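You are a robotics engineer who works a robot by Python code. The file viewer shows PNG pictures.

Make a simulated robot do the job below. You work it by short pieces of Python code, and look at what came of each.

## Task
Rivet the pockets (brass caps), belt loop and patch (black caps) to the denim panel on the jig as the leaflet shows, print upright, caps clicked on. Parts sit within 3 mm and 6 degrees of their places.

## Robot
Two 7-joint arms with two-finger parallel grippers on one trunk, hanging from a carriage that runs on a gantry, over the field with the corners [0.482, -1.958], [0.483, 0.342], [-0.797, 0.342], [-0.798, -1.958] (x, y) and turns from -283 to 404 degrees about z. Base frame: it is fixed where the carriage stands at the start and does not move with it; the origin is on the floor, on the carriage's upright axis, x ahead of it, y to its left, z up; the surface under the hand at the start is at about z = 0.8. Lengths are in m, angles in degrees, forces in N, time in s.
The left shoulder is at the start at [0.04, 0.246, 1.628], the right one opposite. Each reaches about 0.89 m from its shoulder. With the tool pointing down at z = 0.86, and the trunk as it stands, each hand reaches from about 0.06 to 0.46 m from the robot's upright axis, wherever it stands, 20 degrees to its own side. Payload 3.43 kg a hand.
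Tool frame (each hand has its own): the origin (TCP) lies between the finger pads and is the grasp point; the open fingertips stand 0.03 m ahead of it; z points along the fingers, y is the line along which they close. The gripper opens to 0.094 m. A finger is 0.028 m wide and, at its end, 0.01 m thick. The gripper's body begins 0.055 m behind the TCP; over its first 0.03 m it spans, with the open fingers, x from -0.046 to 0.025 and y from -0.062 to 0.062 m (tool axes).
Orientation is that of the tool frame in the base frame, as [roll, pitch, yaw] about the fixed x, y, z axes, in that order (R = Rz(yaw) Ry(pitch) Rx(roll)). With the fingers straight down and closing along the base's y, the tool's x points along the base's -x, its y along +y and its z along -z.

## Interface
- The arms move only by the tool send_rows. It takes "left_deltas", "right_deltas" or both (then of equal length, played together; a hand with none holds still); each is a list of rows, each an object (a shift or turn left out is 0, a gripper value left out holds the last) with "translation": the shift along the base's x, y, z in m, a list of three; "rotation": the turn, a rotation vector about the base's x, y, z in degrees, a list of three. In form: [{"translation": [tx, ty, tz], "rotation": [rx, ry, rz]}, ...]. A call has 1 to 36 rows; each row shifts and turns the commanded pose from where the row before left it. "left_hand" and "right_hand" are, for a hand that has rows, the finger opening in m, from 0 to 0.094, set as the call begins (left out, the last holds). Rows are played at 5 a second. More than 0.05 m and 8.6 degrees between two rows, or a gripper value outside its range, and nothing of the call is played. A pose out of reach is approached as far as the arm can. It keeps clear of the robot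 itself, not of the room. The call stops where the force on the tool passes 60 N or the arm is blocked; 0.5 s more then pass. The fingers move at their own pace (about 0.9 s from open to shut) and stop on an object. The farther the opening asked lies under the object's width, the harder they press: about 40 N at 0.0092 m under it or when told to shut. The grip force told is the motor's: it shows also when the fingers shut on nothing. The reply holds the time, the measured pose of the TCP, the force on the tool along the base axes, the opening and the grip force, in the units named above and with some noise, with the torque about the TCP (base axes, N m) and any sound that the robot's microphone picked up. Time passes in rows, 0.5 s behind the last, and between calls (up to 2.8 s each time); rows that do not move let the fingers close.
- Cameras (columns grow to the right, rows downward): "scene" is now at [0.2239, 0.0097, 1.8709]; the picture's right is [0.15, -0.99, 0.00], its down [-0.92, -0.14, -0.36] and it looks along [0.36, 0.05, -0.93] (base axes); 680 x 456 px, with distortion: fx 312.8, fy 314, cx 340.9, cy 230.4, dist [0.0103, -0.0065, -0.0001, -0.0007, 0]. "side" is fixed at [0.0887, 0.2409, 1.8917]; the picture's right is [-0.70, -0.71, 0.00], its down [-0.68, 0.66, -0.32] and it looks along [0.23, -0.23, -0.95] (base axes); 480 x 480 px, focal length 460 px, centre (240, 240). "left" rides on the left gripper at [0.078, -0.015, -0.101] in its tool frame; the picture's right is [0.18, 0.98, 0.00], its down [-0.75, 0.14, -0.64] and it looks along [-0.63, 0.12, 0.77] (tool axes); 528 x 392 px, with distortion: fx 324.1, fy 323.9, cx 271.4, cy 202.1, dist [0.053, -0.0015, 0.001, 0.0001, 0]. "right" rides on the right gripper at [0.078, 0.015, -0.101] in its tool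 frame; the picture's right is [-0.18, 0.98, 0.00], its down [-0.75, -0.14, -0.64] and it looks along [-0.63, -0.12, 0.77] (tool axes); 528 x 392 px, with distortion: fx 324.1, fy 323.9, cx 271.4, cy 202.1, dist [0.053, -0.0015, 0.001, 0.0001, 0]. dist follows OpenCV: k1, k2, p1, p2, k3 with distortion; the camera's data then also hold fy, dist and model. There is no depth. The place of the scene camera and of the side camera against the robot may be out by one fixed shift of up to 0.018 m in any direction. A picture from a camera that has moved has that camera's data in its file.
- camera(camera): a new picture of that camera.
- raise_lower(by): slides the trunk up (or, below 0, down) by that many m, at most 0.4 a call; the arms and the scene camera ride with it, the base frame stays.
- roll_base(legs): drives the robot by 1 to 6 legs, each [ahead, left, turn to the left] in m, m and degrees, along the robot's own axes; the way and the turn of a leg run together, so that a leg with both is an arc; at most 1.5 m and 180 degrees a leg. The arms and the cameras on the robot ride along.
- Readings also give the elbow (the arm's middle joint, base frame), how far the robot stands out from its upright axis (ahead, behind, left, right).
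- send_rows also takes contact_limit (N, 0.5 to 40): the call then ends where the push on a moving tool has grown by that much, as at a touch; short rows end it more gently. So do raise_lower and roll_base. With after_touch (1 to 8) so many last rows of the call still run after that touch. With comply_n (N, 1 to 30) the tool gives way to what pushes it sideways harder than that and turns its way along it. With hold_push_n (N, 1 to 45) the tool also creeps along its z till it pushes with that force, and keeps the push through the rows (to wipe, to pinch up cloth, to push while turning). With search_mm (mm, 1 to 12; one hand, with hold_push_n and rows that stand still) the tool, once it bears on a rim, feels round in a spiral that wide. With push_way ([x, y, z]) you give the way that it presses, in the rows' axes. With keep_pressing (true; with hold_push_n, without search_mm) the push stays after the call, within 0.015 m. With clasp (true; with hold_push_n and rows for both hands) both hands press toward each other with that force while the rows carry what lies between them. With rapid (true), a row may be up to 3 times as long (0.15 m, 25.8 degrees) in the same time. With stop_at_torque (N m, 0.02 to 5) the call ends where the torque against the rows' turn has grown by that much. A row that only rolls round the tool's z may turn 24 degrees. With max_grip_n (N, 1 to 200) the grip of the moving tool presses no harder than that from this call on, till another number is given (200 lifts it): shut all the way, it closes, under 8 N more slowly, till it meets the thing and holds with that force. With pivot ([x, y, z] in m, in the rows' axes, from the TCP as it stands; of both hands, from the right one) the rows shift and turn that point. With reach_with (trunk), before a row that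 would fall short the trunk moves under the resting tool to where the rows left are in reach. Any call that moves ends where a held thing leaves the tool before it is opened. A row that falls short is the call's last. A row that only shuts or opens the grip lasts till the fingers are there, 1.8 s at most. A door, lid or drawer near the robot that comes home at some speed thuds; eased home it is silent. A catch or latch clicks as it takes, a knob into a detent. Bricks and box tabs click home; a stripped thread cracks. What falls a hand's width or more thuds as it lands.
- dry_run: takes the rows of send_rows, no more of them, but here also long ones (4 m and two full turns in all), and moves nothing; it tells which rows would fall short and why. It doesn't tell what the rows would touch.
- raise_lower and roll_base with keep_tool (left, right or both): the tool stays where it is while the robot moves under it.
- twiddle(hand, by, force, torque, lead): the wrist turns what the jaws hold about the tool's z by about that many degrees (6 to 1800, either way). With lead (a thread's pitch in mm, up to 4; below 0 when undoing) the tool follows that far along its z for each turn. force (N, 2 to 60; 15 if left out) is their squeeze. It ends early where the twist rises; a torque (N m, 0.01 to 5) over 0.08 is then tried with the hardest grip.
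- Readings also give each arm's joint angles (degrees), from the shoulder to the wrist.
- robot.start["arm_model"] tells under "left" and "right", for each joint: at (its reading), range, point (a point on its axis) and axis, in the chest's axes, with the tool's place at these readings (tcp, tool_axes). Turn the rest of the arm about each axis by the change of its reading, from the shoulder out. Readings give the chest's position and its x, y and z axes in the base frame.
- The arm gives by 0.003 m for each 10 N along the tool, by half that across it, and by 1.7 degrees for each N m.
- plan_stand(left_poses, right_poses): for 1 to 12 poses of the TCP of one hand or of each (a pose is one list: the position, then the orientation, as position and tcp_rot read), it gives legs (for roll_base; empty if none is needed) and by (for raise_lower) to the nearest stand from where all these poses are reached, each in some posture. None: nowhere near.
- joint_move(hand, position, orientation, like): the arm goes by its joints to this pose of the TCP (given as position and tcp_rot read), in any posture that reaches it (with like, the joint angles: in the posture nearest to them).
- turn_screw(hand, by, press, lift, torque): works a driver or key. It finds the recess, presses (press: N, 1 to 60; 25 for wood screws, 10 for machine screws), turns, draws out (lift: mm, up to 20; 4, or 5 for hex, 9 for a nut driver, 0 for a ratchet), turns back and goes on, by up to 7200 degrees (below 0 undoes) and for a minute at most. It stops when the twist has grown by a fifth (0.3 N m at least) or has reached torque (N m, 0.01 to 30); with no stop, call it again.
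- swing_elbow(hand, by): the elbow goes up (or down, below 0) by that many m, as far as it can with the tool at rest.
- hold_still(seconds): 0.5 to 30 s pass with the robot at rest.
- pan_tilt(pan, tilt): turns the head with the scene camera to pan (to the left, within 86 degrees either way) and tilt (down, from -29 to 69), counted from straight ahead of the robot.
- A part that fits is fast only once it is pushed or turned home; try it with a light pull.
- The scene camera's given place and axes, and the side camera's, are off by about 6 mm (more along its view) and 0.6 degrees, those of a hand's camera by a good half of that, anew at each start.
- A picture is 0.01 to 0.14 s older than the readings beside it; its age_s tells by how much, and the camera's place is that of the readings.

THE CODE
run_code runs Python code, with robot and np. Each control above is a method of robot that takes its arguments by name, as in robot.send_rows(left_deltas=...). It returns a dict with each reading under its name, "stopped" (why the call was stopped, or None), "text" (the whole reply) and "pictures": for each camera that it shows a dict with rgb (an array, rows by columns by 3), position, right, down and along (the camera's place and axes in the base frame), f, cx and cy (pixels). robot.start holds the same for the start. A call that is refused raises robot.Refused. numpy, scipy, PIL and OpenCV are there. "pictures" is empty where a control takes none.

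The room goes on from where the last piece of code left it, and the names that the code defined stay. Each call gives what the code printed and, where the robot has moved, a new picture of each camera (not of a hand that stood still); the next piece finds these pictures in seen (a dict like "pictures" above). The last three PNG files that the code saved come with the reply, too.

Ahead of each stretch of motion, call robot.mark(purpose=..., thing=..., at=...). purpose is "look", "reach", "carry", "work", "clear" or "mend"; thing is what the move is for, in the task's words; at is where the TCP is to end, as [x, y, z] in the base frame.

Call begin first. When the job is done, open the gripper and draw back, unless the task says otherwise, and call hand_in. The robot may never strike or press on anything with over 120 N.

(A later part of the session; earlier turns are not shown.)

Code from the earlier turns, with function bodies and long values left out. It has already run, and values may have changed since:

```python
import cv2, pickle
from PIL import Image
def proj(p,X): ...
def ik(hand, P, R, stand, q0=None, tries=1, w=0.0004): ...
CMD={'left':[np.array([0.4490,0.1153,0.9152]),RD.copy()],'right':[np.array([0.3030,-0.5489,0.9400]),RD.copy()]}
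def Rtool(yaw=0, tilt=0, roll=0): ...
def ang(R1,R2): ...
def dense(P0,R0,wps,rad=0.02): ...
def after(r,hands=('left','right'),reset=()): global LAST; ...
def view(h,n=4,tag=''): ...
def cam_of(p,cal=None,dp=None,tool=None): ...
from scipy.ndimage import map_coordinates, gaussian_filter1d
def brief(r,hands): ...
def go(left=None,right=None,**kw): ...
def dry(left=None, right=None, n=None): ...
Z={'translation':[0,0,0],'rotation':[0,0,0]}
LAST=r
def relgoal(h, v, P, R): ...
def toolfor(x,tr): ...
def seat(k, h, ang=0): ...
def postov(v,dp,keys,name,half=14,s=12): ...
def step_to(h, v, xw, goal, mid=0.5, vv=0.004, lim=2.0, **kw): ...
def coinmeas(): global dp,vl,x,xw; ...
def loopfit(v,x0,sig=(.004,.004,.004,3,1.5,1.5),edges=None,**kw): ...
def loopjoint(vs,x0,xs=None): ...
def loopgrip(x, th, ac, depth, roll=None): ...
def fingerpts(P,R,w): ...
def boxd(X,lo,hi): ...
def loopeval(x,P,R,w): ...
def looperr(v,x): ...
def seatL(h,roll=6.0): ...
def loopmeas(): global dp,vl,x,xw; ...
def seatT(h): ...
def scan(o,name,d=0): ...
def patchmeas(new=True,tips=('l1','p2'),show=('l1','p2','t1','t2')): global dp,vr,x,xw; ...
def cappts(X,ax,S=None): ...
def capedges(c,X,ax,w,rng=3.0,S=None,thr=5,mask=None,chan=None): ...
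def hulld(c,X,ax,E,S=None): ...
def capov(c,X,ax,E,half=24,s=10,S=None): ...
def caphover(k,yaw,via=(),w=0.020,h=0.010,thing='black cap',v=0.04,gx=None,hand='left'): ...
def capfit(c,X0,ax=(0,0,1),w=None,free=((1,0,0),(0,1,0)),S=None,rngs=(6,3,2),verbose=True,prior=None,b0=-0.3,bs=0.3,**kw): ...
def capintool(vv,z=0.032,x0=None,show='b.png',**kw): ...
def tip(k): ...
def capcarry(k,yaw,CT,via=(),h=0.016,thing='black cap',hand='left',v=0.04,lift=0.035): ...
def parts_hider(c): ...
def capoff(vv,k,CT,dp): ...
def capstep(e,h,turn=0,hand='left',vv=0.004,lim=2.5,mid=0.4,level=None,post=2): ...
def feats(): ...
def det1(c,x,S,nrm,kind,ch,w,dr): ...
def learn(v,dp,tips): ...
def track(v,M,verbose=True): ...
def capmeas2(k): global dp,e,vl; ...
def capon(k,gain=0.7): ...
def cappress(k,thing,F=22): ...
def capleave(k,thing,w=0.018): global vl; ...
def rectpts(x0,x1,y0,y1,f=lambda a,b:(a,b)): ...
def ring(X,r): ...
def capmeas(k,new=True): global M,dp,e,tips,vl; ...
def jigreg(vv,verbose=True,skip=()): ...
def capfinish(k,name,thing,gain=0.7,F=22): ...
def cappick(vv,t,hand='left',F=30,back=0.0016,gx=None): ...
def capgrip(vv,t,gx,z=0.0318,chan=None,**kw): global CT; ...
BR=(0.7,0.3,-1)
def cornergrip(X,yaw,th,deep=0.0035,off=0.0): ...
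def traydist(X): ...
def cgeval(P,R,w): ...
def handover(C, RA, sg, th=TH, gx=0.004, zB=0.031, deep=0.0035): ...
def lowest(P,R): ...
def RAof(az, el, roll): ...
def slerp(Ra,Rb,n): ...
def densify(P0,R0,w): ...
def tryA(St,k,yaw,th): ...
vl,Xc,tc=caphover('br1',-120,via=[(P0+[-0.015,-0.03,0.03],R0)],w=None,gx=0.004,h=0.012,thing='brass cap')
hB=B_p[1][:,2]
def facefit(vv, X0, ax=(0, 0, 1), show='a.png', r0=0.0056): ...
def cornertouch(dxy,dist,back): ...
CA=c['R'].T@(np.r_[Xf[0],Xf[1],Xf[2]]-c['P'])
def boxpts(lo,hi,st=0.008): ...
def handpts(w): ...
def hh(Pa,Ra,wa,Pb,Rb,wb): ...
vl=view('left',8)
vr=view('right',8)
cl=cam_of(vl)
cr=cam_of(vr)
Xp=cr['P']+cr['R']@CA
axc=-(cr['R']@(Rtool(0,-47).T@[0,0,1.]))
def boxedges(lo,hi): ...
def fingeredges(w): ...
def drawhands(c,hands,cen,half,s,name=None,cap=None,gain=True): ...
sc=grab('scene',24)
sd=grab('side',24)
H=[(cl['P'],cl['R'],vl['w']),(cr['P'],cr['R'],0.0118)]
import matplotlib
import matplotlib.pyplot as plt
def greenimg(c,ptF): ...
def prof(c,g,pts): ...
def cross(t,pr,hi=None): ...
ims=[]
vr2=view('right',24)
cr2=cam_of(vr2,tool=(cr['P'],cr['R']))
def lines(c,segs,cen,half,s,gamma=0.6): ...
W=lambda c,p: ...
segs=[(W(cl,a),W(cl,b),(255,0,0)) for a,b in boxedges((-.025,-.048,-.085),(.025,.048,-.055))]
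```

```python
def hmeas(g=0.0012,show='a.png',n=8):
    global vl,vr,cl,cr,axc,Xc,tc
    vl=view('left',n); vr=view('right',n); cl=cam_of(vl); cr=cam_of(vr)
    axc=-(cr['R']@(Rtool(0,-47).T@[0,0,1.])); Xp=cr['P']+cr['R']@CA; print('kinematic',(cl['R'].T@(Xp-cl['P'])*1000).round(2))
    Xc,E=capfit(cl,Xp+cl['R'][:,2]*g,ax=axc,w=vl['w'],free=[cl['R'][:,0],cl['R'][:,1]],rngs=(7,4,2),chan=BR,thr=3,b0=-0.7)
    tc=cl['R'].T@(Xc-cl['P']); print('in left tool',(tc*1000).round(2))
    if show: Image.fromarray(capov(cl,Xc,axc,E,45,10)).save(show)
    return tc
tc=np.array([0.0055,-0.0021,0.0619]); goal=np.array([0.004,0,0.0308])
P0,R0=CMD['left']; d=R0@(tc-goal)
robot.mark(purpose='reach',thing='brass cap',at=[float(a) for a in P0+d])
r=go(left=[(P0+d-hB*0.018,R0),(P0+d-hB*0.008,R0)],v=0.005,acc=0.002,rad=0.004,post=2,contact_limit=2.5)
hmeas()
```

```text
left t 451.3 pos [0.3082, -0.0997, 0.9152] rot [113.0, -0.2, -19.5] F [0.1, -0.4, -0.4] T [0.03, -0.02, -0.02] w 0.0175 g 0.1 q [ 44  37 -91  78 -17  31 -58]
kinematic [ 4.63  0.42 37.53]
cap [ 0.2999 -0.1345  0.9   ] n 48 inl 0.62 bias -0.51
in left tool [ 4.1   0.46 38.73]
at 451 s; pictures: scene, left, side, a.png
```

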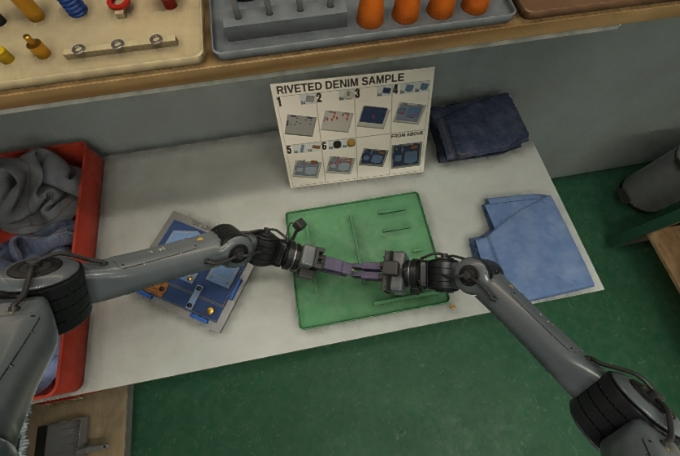

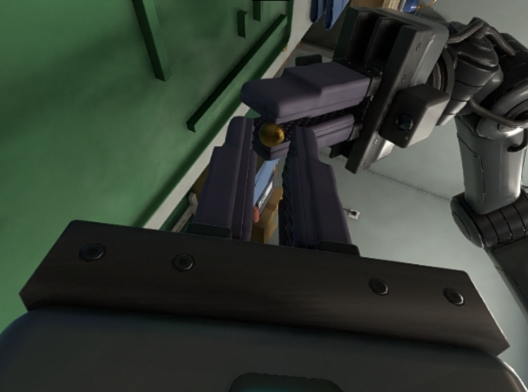

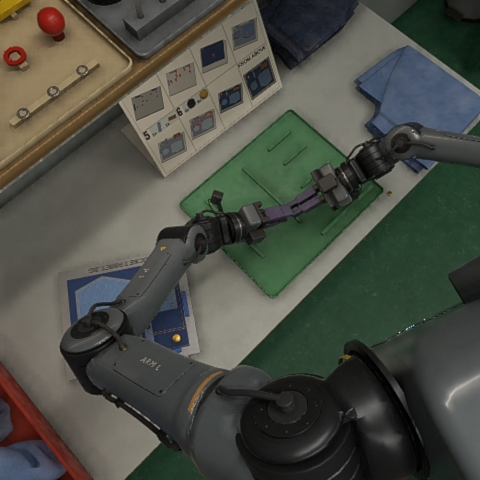

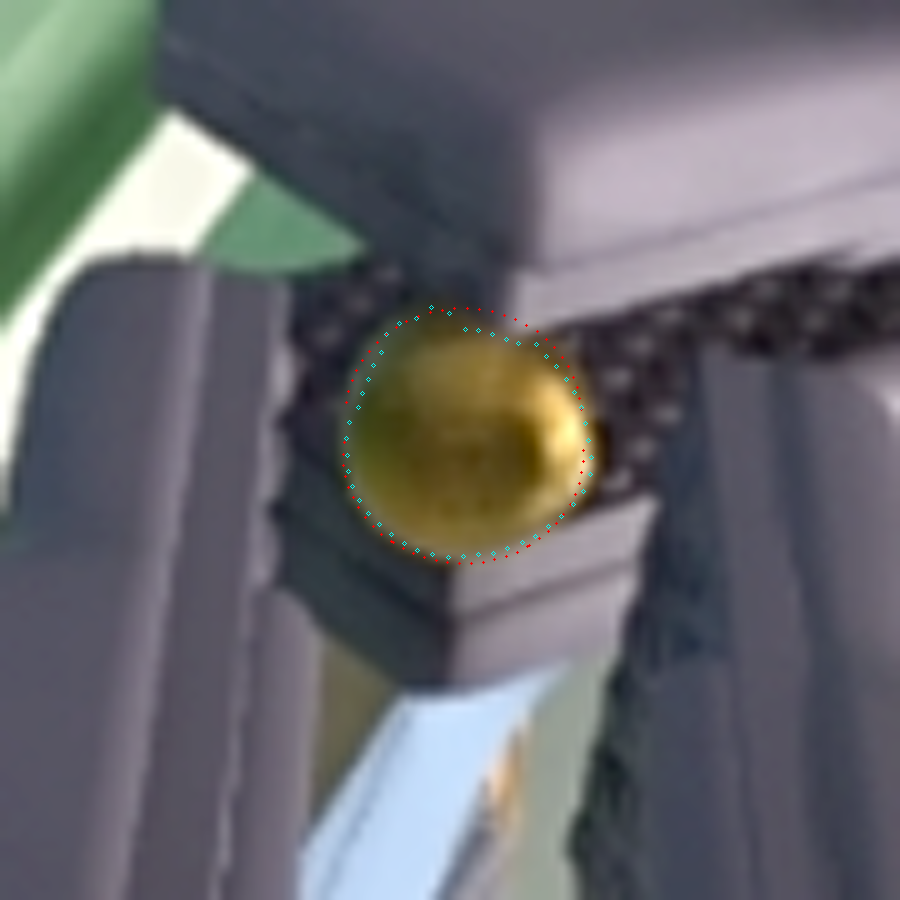

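```python
P0,R0=CMD['left']; d=R0@((tc-goal)*[0,0.7,1])
r=go(left=[(P0+d,R0)],v=0.002,acc=0.001,post=2,contact_limit=2.0)
hmeas(); brief(LAST,['right'])
segs=[(W(cl,a),W(cl,b),(255,0,0)) for a,b in fingeredges(vl['w'])[:12]+fingeredges(vl['w'])[24:36]+boxedges((-.025,-.048,-.085),(.025,.048,-.055))]
Image.fromarray(lines(cr,segs,(290,180),64,6)).save('b.png')
```

```text
left t 453.1 pos [0.3053, -0.1066, 0.9128] rot [113.0, -0.2, -19.5] F [0.1, -0.1, -0.1] T [-0.01, 0.0, 0.04] w 0.0175 g 0.1 q [ 44  36 -91  78 -17  30 -58]
kinematic [ 4.81 -0.66 29.69]
cap [ 0.2995 -0.1344  0.9002] n 36 inl 0.92 bias -0.03
in left tool [ 3.86 -0.43 30.89]
right t 453.1 pos [0.2901, -0.1621, 0.9011] rot [-179.9, 66.1, -109.2] F [-0.8, -0.5, -0.9] T [-0.03, -0.02, 0.02] w 0.0106 g 8.1 q [ 31  30 -65  71 -41  24  14]
at 453 s; pictures: scene, left, side, a.png, b.png
```

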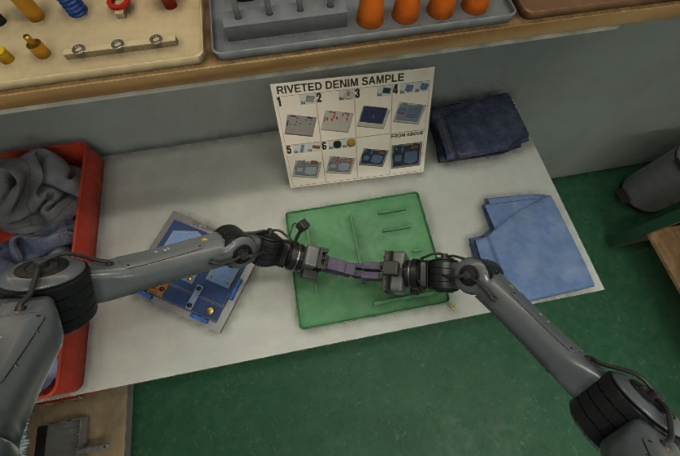

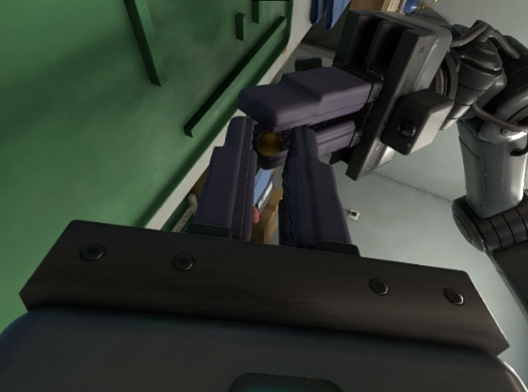

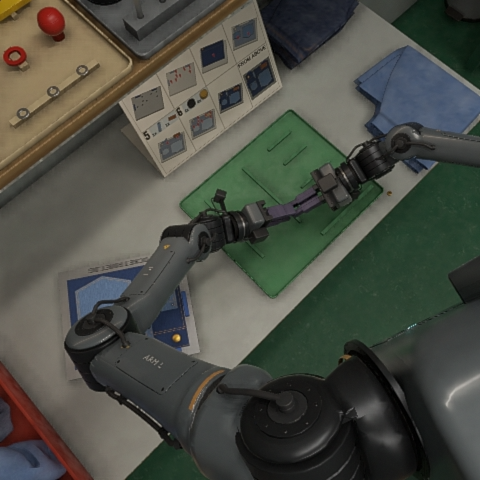

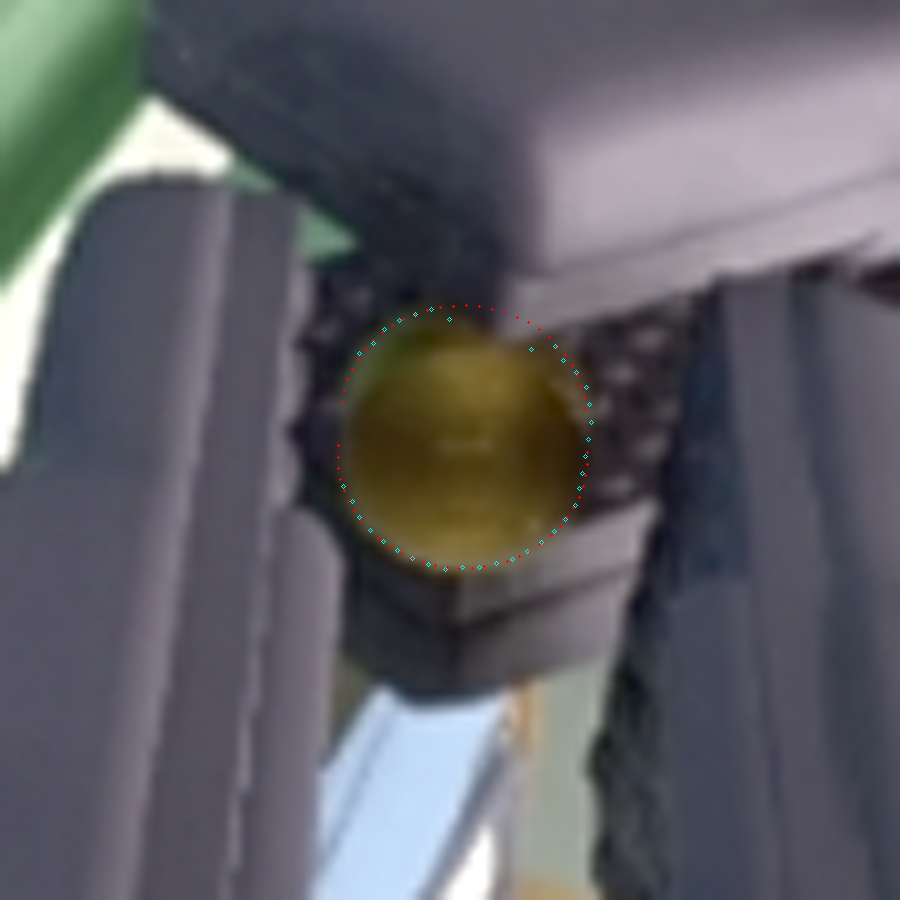

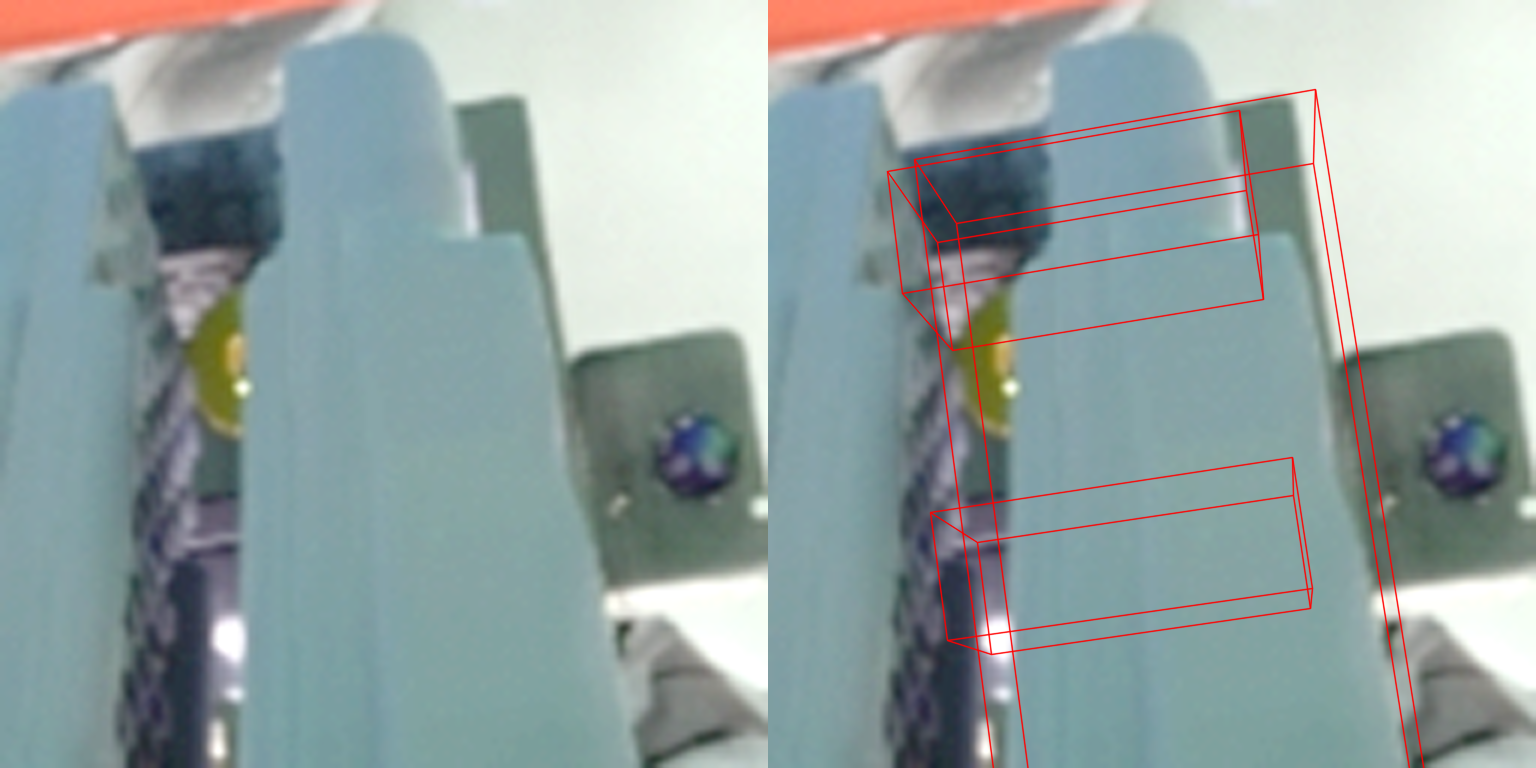

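```python
P0,R0=CMD['left']; d=R0@np.array([0,-0.0002,-0.0017])
r=go(left=[(P0+d,R0)],v=0.001,acc=0.001,post=1)
hmeas(g=-0.0003)
segs=[(W(cl,a),W(cl,b),(255,0,0)) for a,b in fingeredges(vl['w'])[:12]+fingeredges(vl['w'])[24:36]+boxedges((-.025,-.048,-.085),(.025,.048,-.055))]
Image.fromarray(lines(cr,segs,(290,170),40,10)).save('b.png')
```

```text
left t 454.1 pos [0.3074, -0.105, 0.9132] rot [113.0, -0.2, -19.5] F [-0.2, 0.1, 0.2] T [0.0, 0.0, 0.01] w 0.0175 g 0.0 q [ 44  36 -91  78 -17  30 -58]
kinematic [ 3.85  0.02 31.75]
cap [ 0.3017 -0.1337  0.9009] n 41 inl 0.93 bias -0.19
in left tool [ 4.8   0.37 31.45]
at 454 s; pictures: scene, side, a.png, b.png
```

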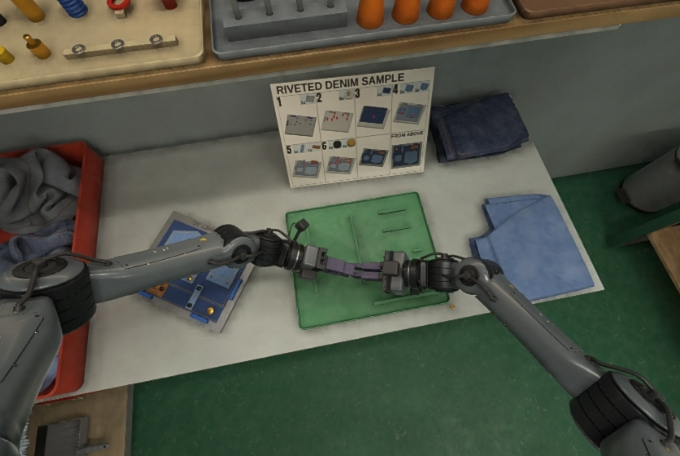

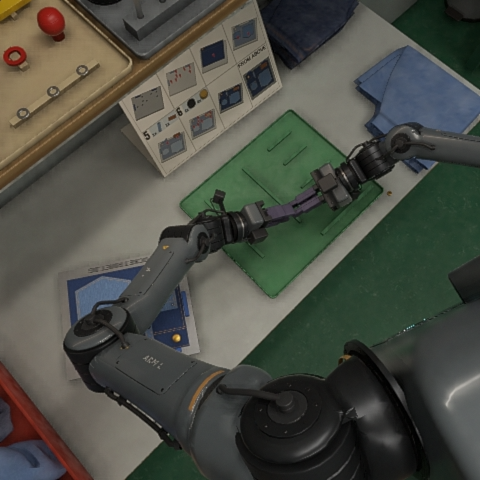

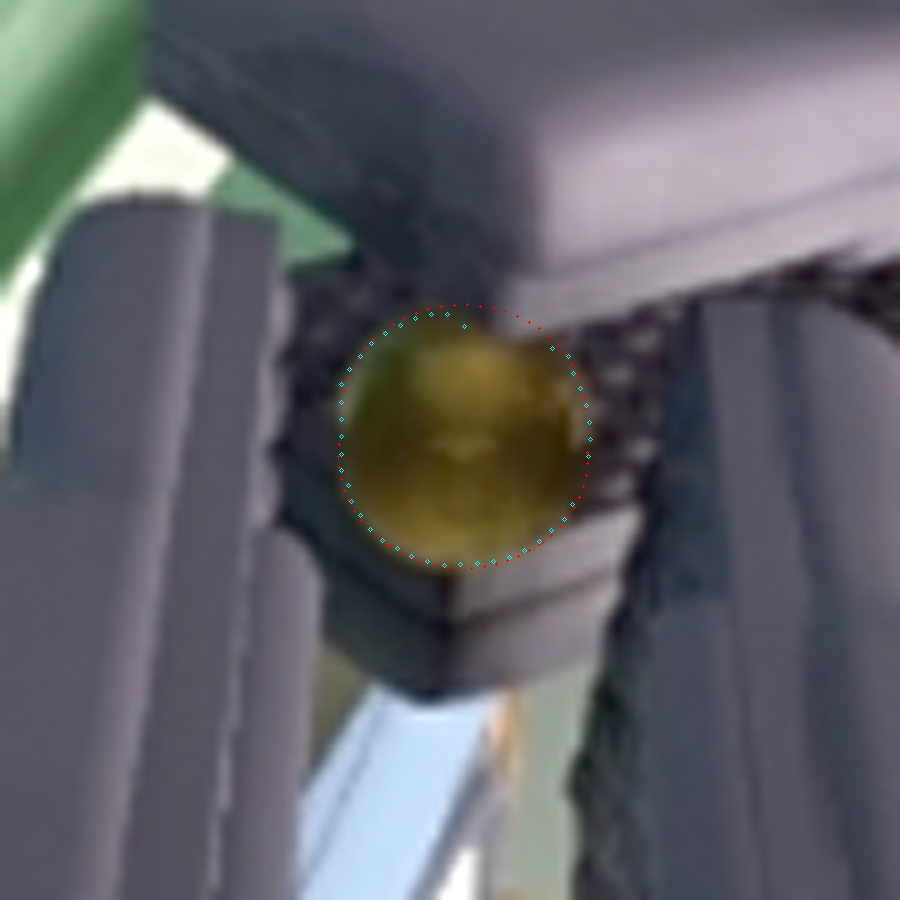

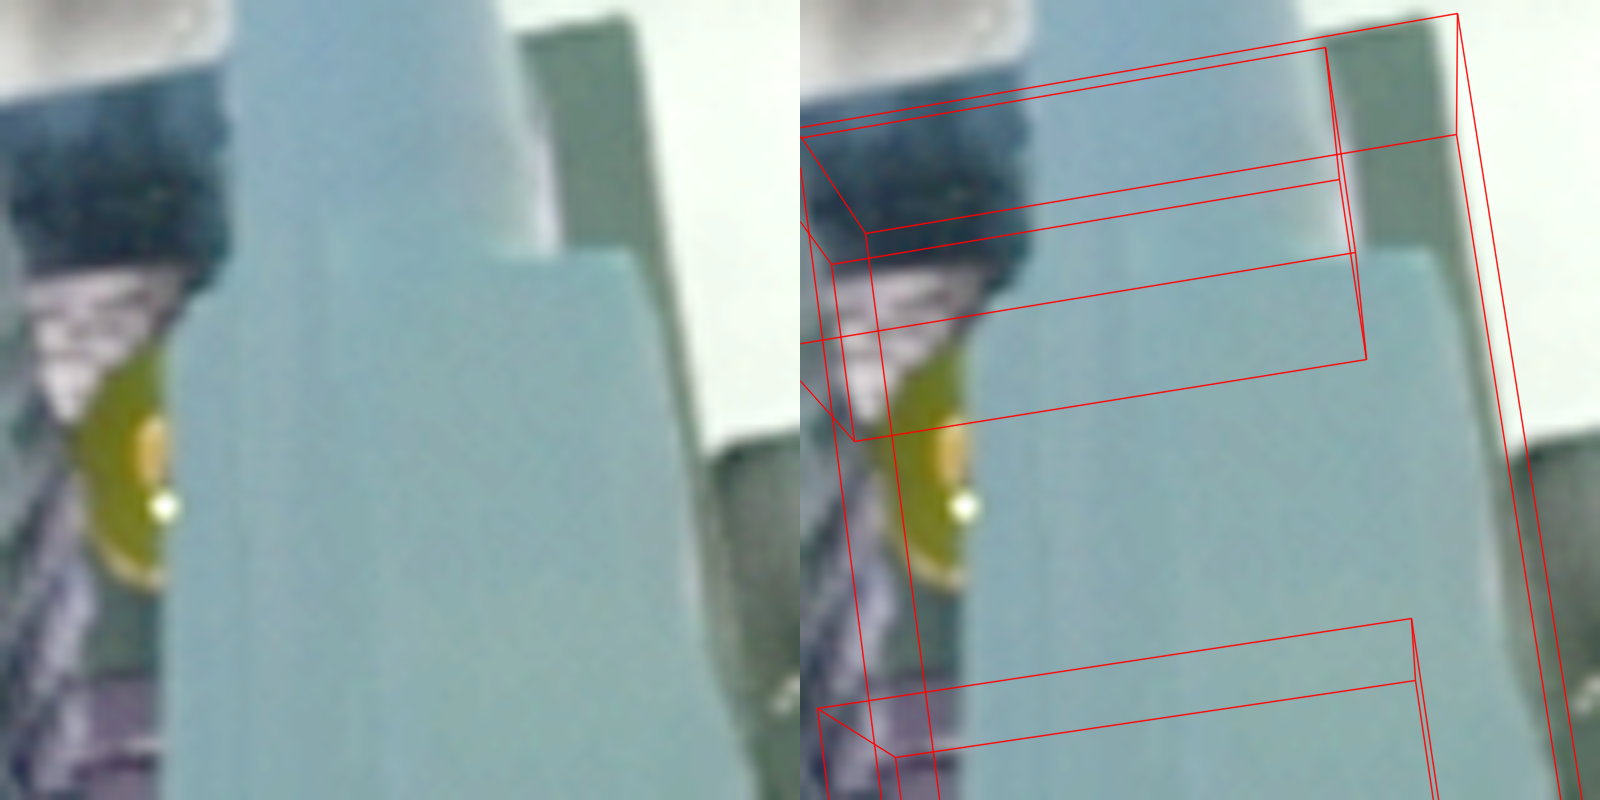

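```python
r=robot.send_rows(left_deltas=[Z]*4,left_hand=0.0,max_grip_n=30); after(r); brief(r,['left','right'])
hmeas(g=0.0)
Image.fromarray(lines(cr,[],(280,170),40,10)).save('b.png')
```

```text
left t 455.6 pos [0.3077, -0.1058, 0.9119] rot [112.9, -0.3, -19.5] F [-0.6, -0.5, 0.8] T [-0.01, 0.02, 0.02] w 0.0105 g 27.4 q [ 44  36 -91  77 -17  30 -58]
right t 455.6 pos [0.2901, -0.1622, 0.901] rot [-179.9, 66.0, -109.2] F [0.4, 0.3, -1.5] T [-0.03, -0.01, -0.01] w 0.0106 g 9.3 q [ 31  30 -65  71 -41  24  14]
kinematic [ 2.94  0.85 30.49]
cap [ 0.3022 -0.1336  0.8998] n 16 inl 0.75 bias -1.12
in left tool [ 4.43 -0.44 30.49]
at 456 s; pictures: scene, left, side, a.png, b.png
```

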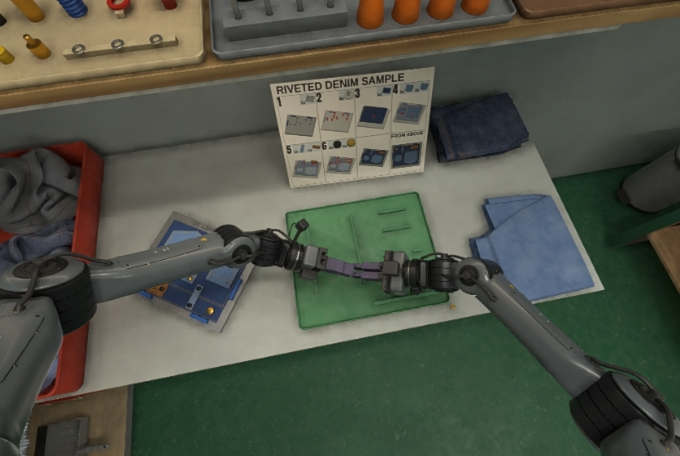

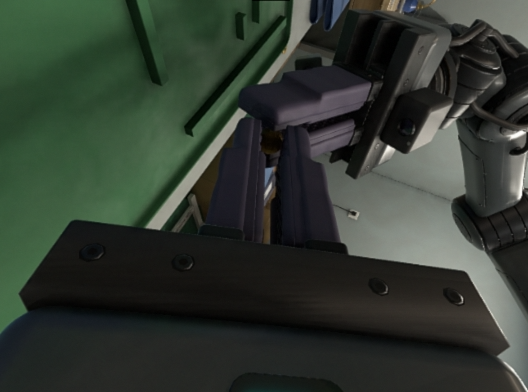

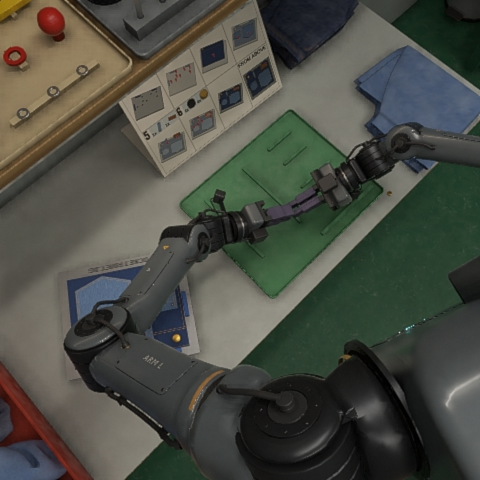

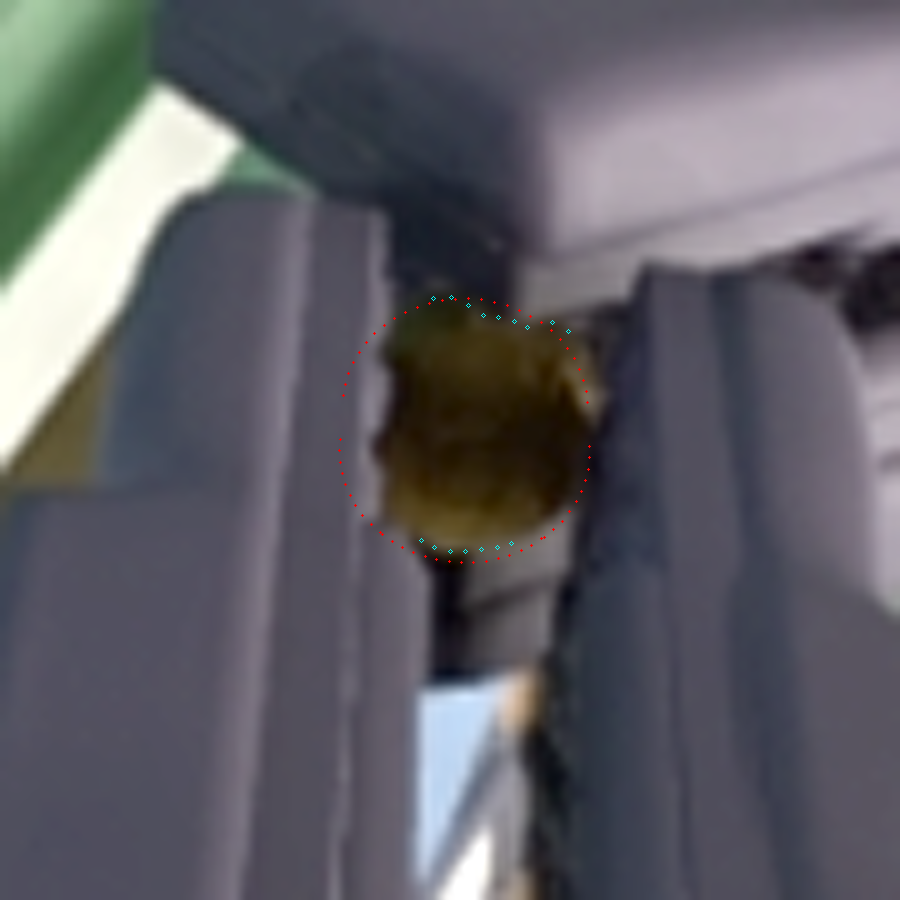

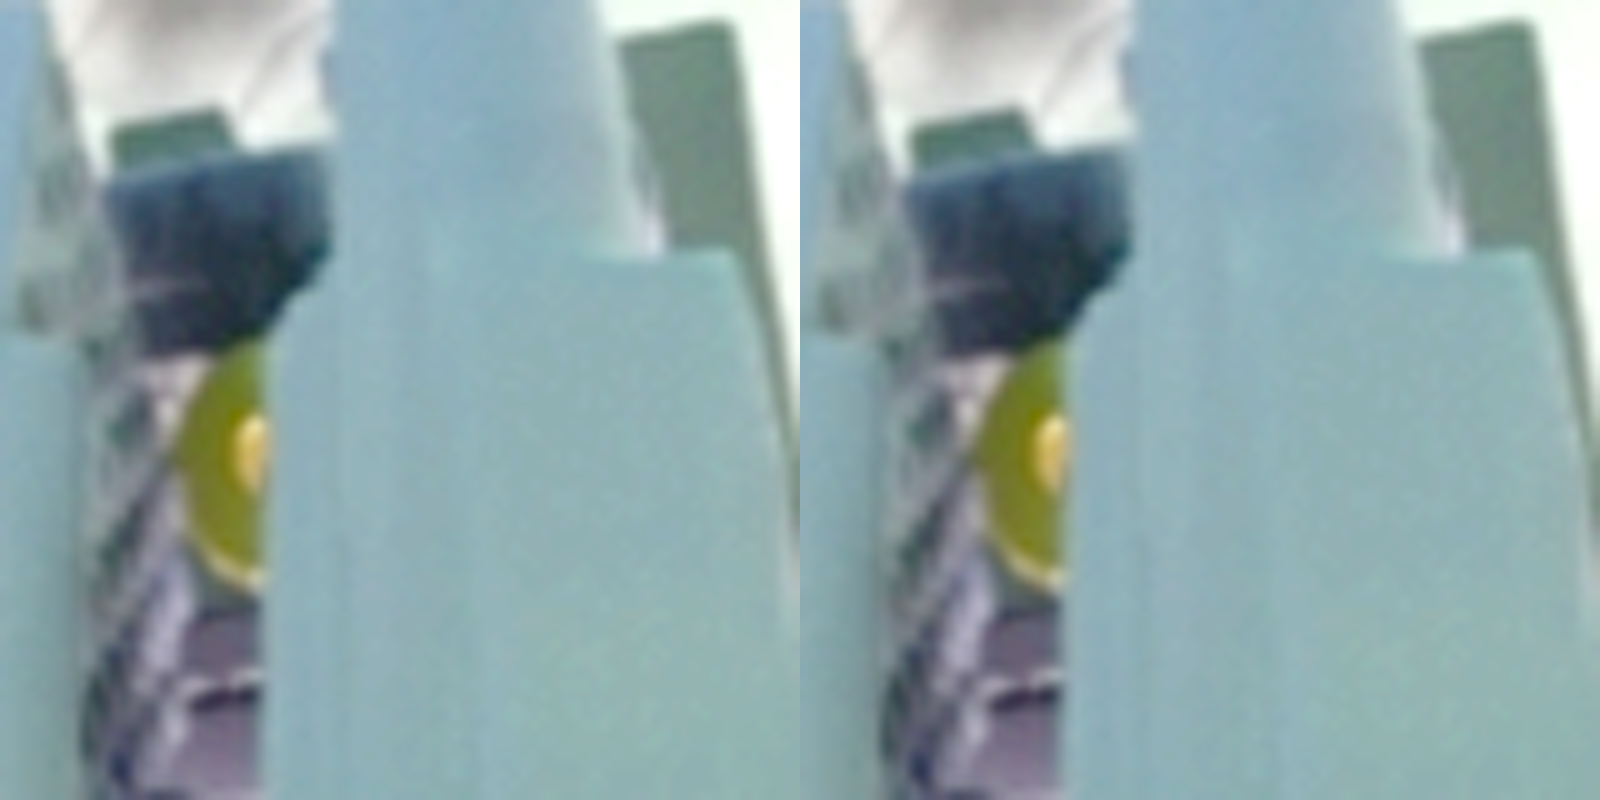

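```python
P0,R0=CMD['right']
robot.mark(purpose='clear',thing='brass cap',at=[float(a) for a in P0+hB*0.015+[0,0,0.006]])
r=go(right=[(P0+hB*0.015+[0,0,0.006],R0)],rw=0.034,pre=3,v=0.006,acc=0.003,post=1); brief(r,['left'])
vl=view('left',12); vr=view('right',12); cl=cam_of(vl); cr=cam_of(vr)
segs=[(W(cl,a),W(cl,b),(255,0,0)) for a,b in fingeredges(0.0118)[:12]+fingeredges(0.0118)[24:36]]
Image.fromarray(lines(cr,segs,proj(cr,W(cl,[0,0,.03]))[0],50,8)).save('a.png')
CT=capintool(vl,z=0.0310,x0=0.0044,chan=BR,thr=3)
```

```text
right t 458.0 pos [0.2862, -0.1749, 0.9001] rot [-179.9, 66.0, -109.2] F [0.1, 0.5, 0.1] T [-0.03, -0.02, -0.02] w 0.0336 g 0.1 q [ 31  32 -65  71 -42  25  14]
left t 458.0 pos [0.3078, -0.1057, 0.9116] rot [112.9, -0.3, -19.5] F [-0.1, -0.1, 0.4] T [0.0, 0.02, 0.02] w 0.0105 g 27.7 q [ 44  36 -91  77 -17  30 -58]
cap [ 0.3024 -0.1341  0.8995] n 17 inl 1.00 bias -0.11
cap in tool [ 4.77 -0.12 31.  ]
at 458 s; pictures: scene, right, side, a.png, b.png
```

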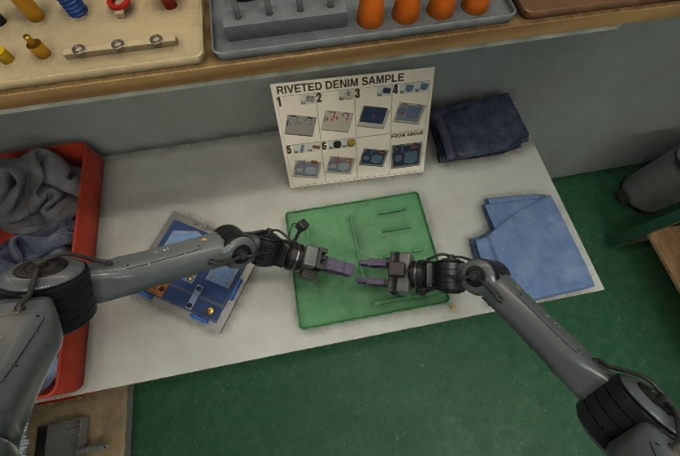

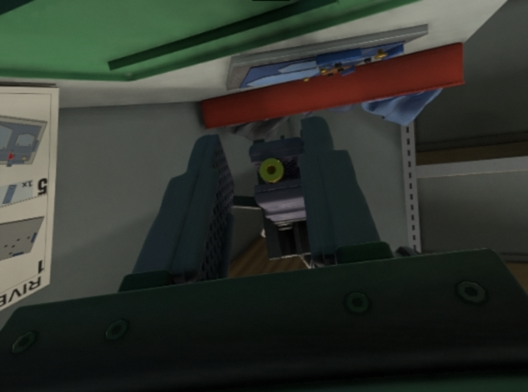

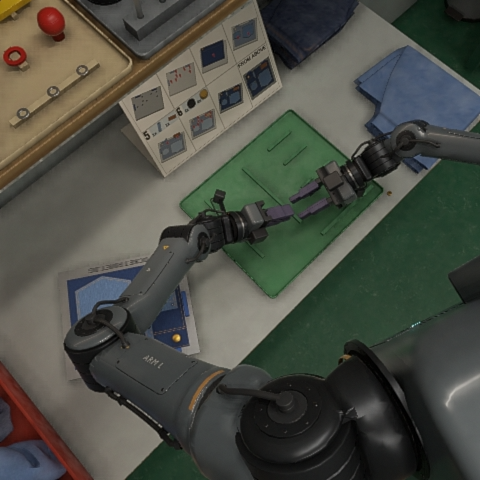

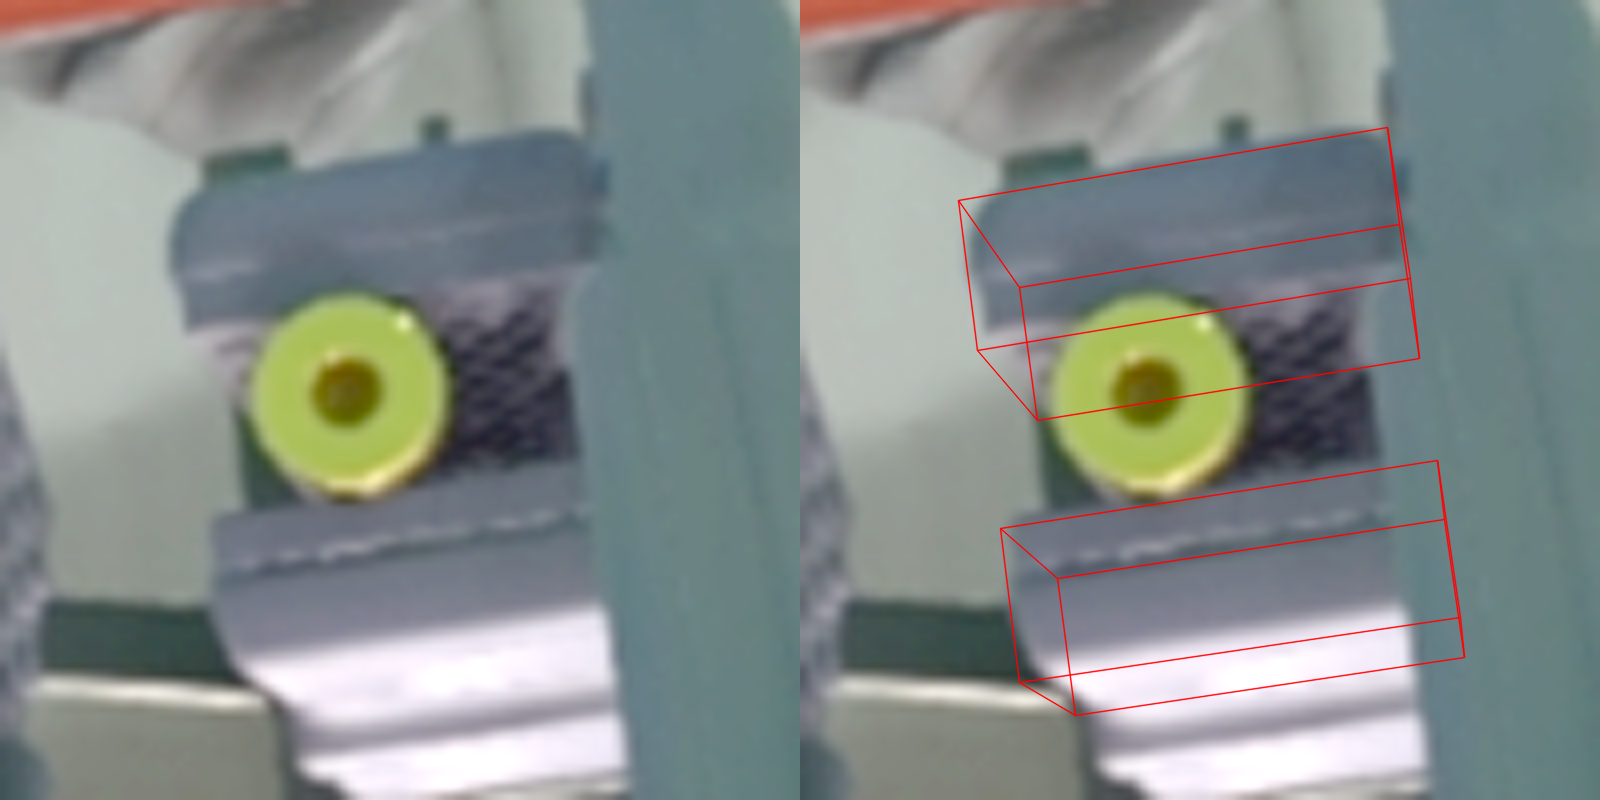

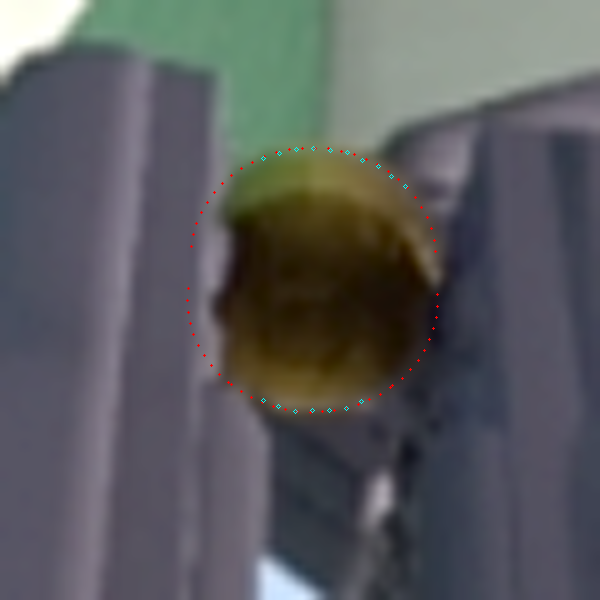

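```python
CT=capintool(vl,z=0.0318,x0=0.0043,chan=BR,thr=3,show=None); CT[1]=0
PL,RL=CMD['left']
for k,yaws in (('c1',(-120,-30)),('c2',(-150,-135,-120,-105,-90,-75,-60,-45,-30))):
    for yaw in yaws:
        R=Rtool(yaw); P=tip(k)-R@CT
        w=[(PL-hB*0.03+[0,0,0.01],RL),(P+[0,0,0.042],R),(P+[0,0,-0.008],R)]
        print(k,yaw,'%.0f'%ang(RL,R),dry(left=w)[:230].replace('\n',' '))
```

```text
cap [ 0.3017 -0.1347  0.8992] n 17 inl 1.00 bias -0.03
cap in tool [ 4.33 -0.04 31.8 ]
c1 -120 100 every row is in reach
c1 -30 171 every row is in reach
c2 -150 81 every row is in reach
c2 -135 90 every row is in reach
c2 -120 100 every row is in reach
c2 -105 111 every row is in reach
c2 -90 122 every row is in reach
c2 -75 134 every row is in reach
c2 -60 146 every row is in reach
c2 -45 159 every row is in reach
c2 -30 171 every row is in reach
at 458 s; pictures: scene, side
```

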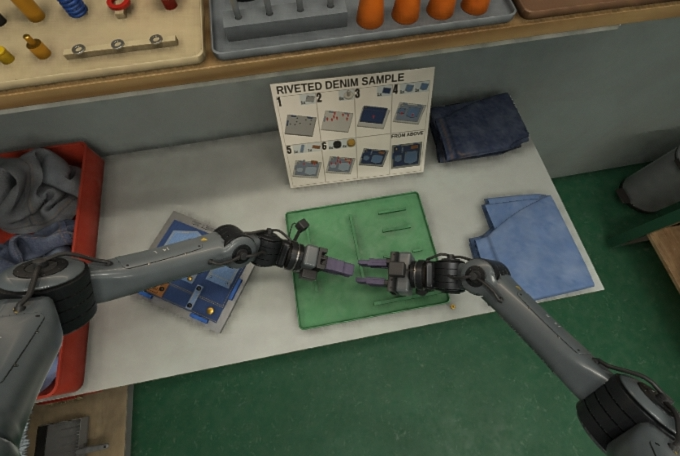

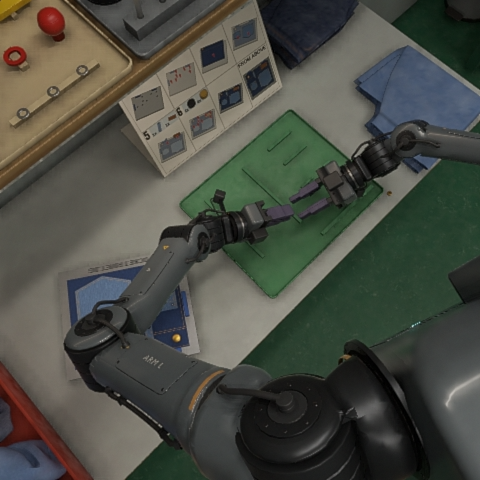

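```python
print([k for k in LAST if 'elbow' in k], LAST['left_elbow'] if 'left_elbow' in LAST else None, LAST['chest position'], LAST['robot x, y, heading'])
st=(*LAST['robot x, y, heading'],LAST['chest position'][2])
R=Rtool(-120); P=tip('c1')-R@CT; print(P)
q,e_,mg=ik('left',P,R,st,q0=LAST['left_joint angles']); print(q.round(),e_,mg)
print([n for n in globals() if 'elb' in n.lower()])
w=[(PL-hB*0.03+[0,0,0.008],RL),(P+[0,0,0.042],R),(P+[0,0,0.017],R)]
at,L=dense(PL,RL,w,0.025)
for f in np.linspace(0,1,9):
    p,r_=at(f*L); print(p,'low %.3f'%lowest(p,r_),'cap',p+r_@CT,'hh %.3f'%hh(p,r_,.011,*CMD['right'],.034))
```

```text
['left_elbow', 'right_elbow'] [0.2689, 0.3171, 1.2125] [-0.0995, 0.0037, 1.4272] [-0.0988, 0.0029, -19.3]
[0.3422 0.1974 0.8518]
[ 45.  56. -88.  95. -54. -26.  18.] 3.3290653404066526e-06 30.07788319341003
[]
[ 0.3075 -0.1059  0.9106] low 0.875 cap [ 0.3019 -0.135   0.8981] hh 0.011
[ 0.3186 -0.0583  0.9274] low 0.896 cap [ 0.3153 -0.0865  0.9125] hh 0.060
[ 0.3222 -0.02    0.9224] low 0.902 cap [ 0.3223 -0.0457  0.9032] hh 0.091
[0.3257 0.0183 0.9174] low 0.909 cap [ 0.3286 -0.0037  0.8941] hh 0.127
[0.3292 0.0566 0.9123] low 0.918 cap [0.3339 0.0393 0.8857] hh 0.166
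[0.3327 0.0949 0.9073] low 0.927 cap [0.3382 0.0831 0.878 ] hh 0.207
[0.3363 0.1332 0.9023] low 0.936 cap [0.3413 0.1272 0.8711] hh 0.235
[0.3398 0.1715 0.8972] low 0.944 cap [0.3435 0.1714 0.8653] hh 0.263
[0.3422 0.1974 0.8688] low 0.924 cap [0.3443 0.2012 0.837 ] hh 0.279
at 458 s; pictures: none, as the robot has not moved
```

```python
vl=capcarry('c1',-120,CT,via=[(PL-hB*0.03+[0,0,0.008],RL)],h=0.017,thing='brass cap',lift=0)
print(LAST['left_elbow'])
print(capintool(vl,z=0.0318,x0=0.0043,chan=BR,thr=3))
capmeas('c1',False)
```

```text
left t 462.5 pos [0.342, 0.1991, 0.8697] rot [-179.8, 0.0, 59.6] F [0.5, 0.5, 0.5] T [0.0, 0.02, 0.0] w 0.0105 g 27.6 q [ 45  58 -86  97 -56 -26  20]
[0.2502, 0.4274, 1.2834]
few edges 7
cap in tool [ 4.3 -0.  31.8]
[ 0.0043 -0.      0.0318]
camfix left [-0.44 -0.33  0.6  -0.03 -0.01 -0.01] [(4, 0.1), (6, -0.2), (2, -0.1), (2, -0.7)]
tips ['c1', 'c2'] []
to go (tool x,y / down) mm [-0.28  0.57 18.13] tool tilt [-0.09  0.1 ]
Traceback (most recent call last):
  File "code200", line 5, in <module>
    capmeas('c1',False)
    ~~~~~~~^^^^^^^^^^^^
  File "code158", line 10, in capmeas
    dp,tips=jigreg(vl); e=capoff(vl,k,CT,dp); M=learn(vl,dp,[t for t in tips if t!=k])
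                                                ~~~~~^^^^^^^^^^^^^^^^^^^^^^^^^^^^^^^^^
  File "code153", line 29, in learn
    S2=det1(c,x,S,nrm,kind,ch,v['w'],0.0017)
  File "code153", line 18, in det1
    rr,pr=prof(c,x,S,nrm,ch,dr,half=0.003)
          ~~~~^^^^^^^^^^^^^^^^^^^^^^^^^^^^
TypeError: prof() got an unexpected keyword argument 'half'
at 463 s; pictures: scene, left, side, b.png
```

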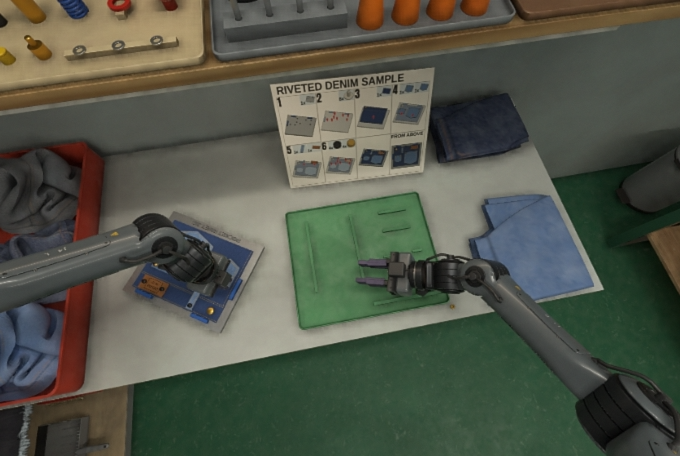

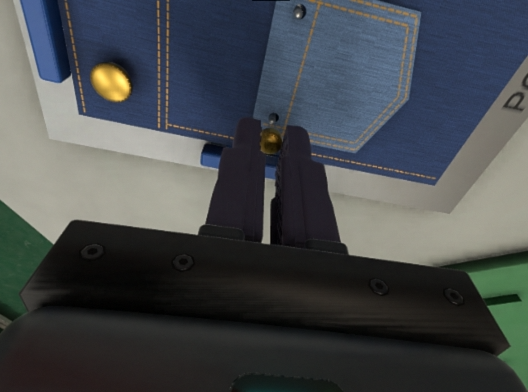

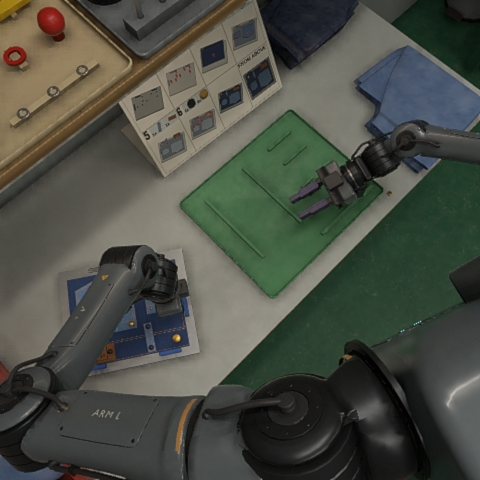

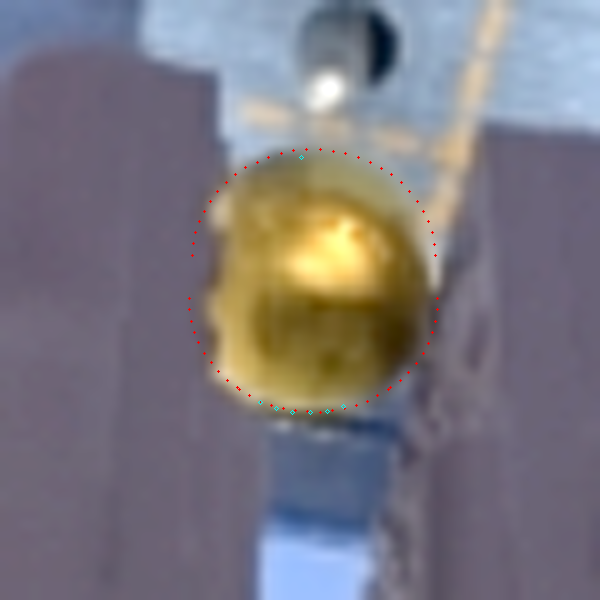

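```python
import linecache, ast, types, dis
cells={k:''.join(v[2]) for k,v in linecache.cache.items() if k.startswith('code') and len(v)==4}
num=lambda k:int(k[4:]); print(len(cells),min(map(num,cells)),max(map(num,cells)))
def assigned(src):
    out=set()
    def walk(n):
        if isinstance(n,(ast.FunctionDef,ast.ClassDef)): out.add(n.name); return
        if isinstance(n,(ast.Lambda,ast.ListComp,ast.GeneratorExp,ast.DictComp,ast.SetComp)): return
        if isinstance(n,ast.Name) and isinstance(n.ctx,ast.Store): out.add(n.id)
        for c_ in ast.iter_child_nodes(n): walk(c_)
    walk(ast.parse(src)); return out
first=min(num(k) for k,s_ in cells.items() if "import inspect\nfor n in ['go','go2'" in s_); print('first',first)
new=set().union(*[assigned(s_) for k,s_ in cells.items() if num(k)>=first and num(k)<max(map(num,cells))])
def gl(co):
    s_={i.argval for i in dis.get_instructions(co) if i.opname=='LOAD_GLOBAL'}
    for c_ in co.co_consts:
        if isinstance(c_,types.CodeType): s_|=gl(c_)
    return s_
for name_,fn_ in list(globals().items()):
    if isinstance(fn_,types.FunctionType) and fn_.__code__.co_filename.startswith('code') and num(fn_.__code__.co_filename)<first:
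        x_=gl(fn_.__code__)&new
        if x_: print(name_,x_)
for k,s_ in sorted(cells.items(),key=lambda t:num(t[0])):
    if num(k)<first:
        for nd in ast.parse(s_).body:
            if isinstance(nd,ast.FunctionDef) and nd.name in new: print('was def',k,nd.name)
```

```text
202 0 201
first 183
bodygap {'boxpts'}
segobs {'prof'}
coinmeas {'x', 'vl'}
loopmeas {'x', 'vl'}
patchmeas {'vr', 'x'}
jigreg {'CT'}
capstep {'CT'}
capmeas {'CT', 'vl'}
det1 {'CT', 'prof'}
track {'CT'}
capmeas2 {'CT', 'vl'}
capleave {'vl'}
capfinish {'vl'}
was def code56 f
was def code69 boxpts
was def code87 f
was def code97 prof
was def code140 f
at 463 s; pictures: none, as the robot has not moved
```

```python
HP={}
_bp=boxpts
def handpts(w):
    return np.vstack([_bp((-.014,w/2,-.06),(.014,w/2+.012,.03),.005),_bp((-.014,-w/2-.012,-.06),(.014,-w/2,.03),.005),_bp((-.046,-.062,-.085),(.025,.062,-.055)),_bp((.06,-.04,-.135),(.11,.04,-.085)),_bp((-.055,-.055,-.25),(.055,.055,-.085),.015)])
for k_,n_ in (('code69','boxpts'),('code97','prof')):
    for nd in ast.parse(cells[k_]).body:
        if isinstance(nd,ast.FunctionDef) and nd.name==n_: exec(ast.get_source_segment(cells[k_],nd),globals())
print(CT)
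capmeas('c1',False)
```

```text
[0.0043 0.     0.0318]
camfix left [-0.44 -0.33  0.6  -0.03 -0.01 -0.01] [(4, 0.1), (6, -0.2), (2, -0.1), (2, -0.7)]
tips ['c1', 'c2'] []
to go (tool x,y / down) mm [-0.28  0.57 18.13] tool tilt [-0.09  0.1 ]
at 463 s; pictures: a.png
```

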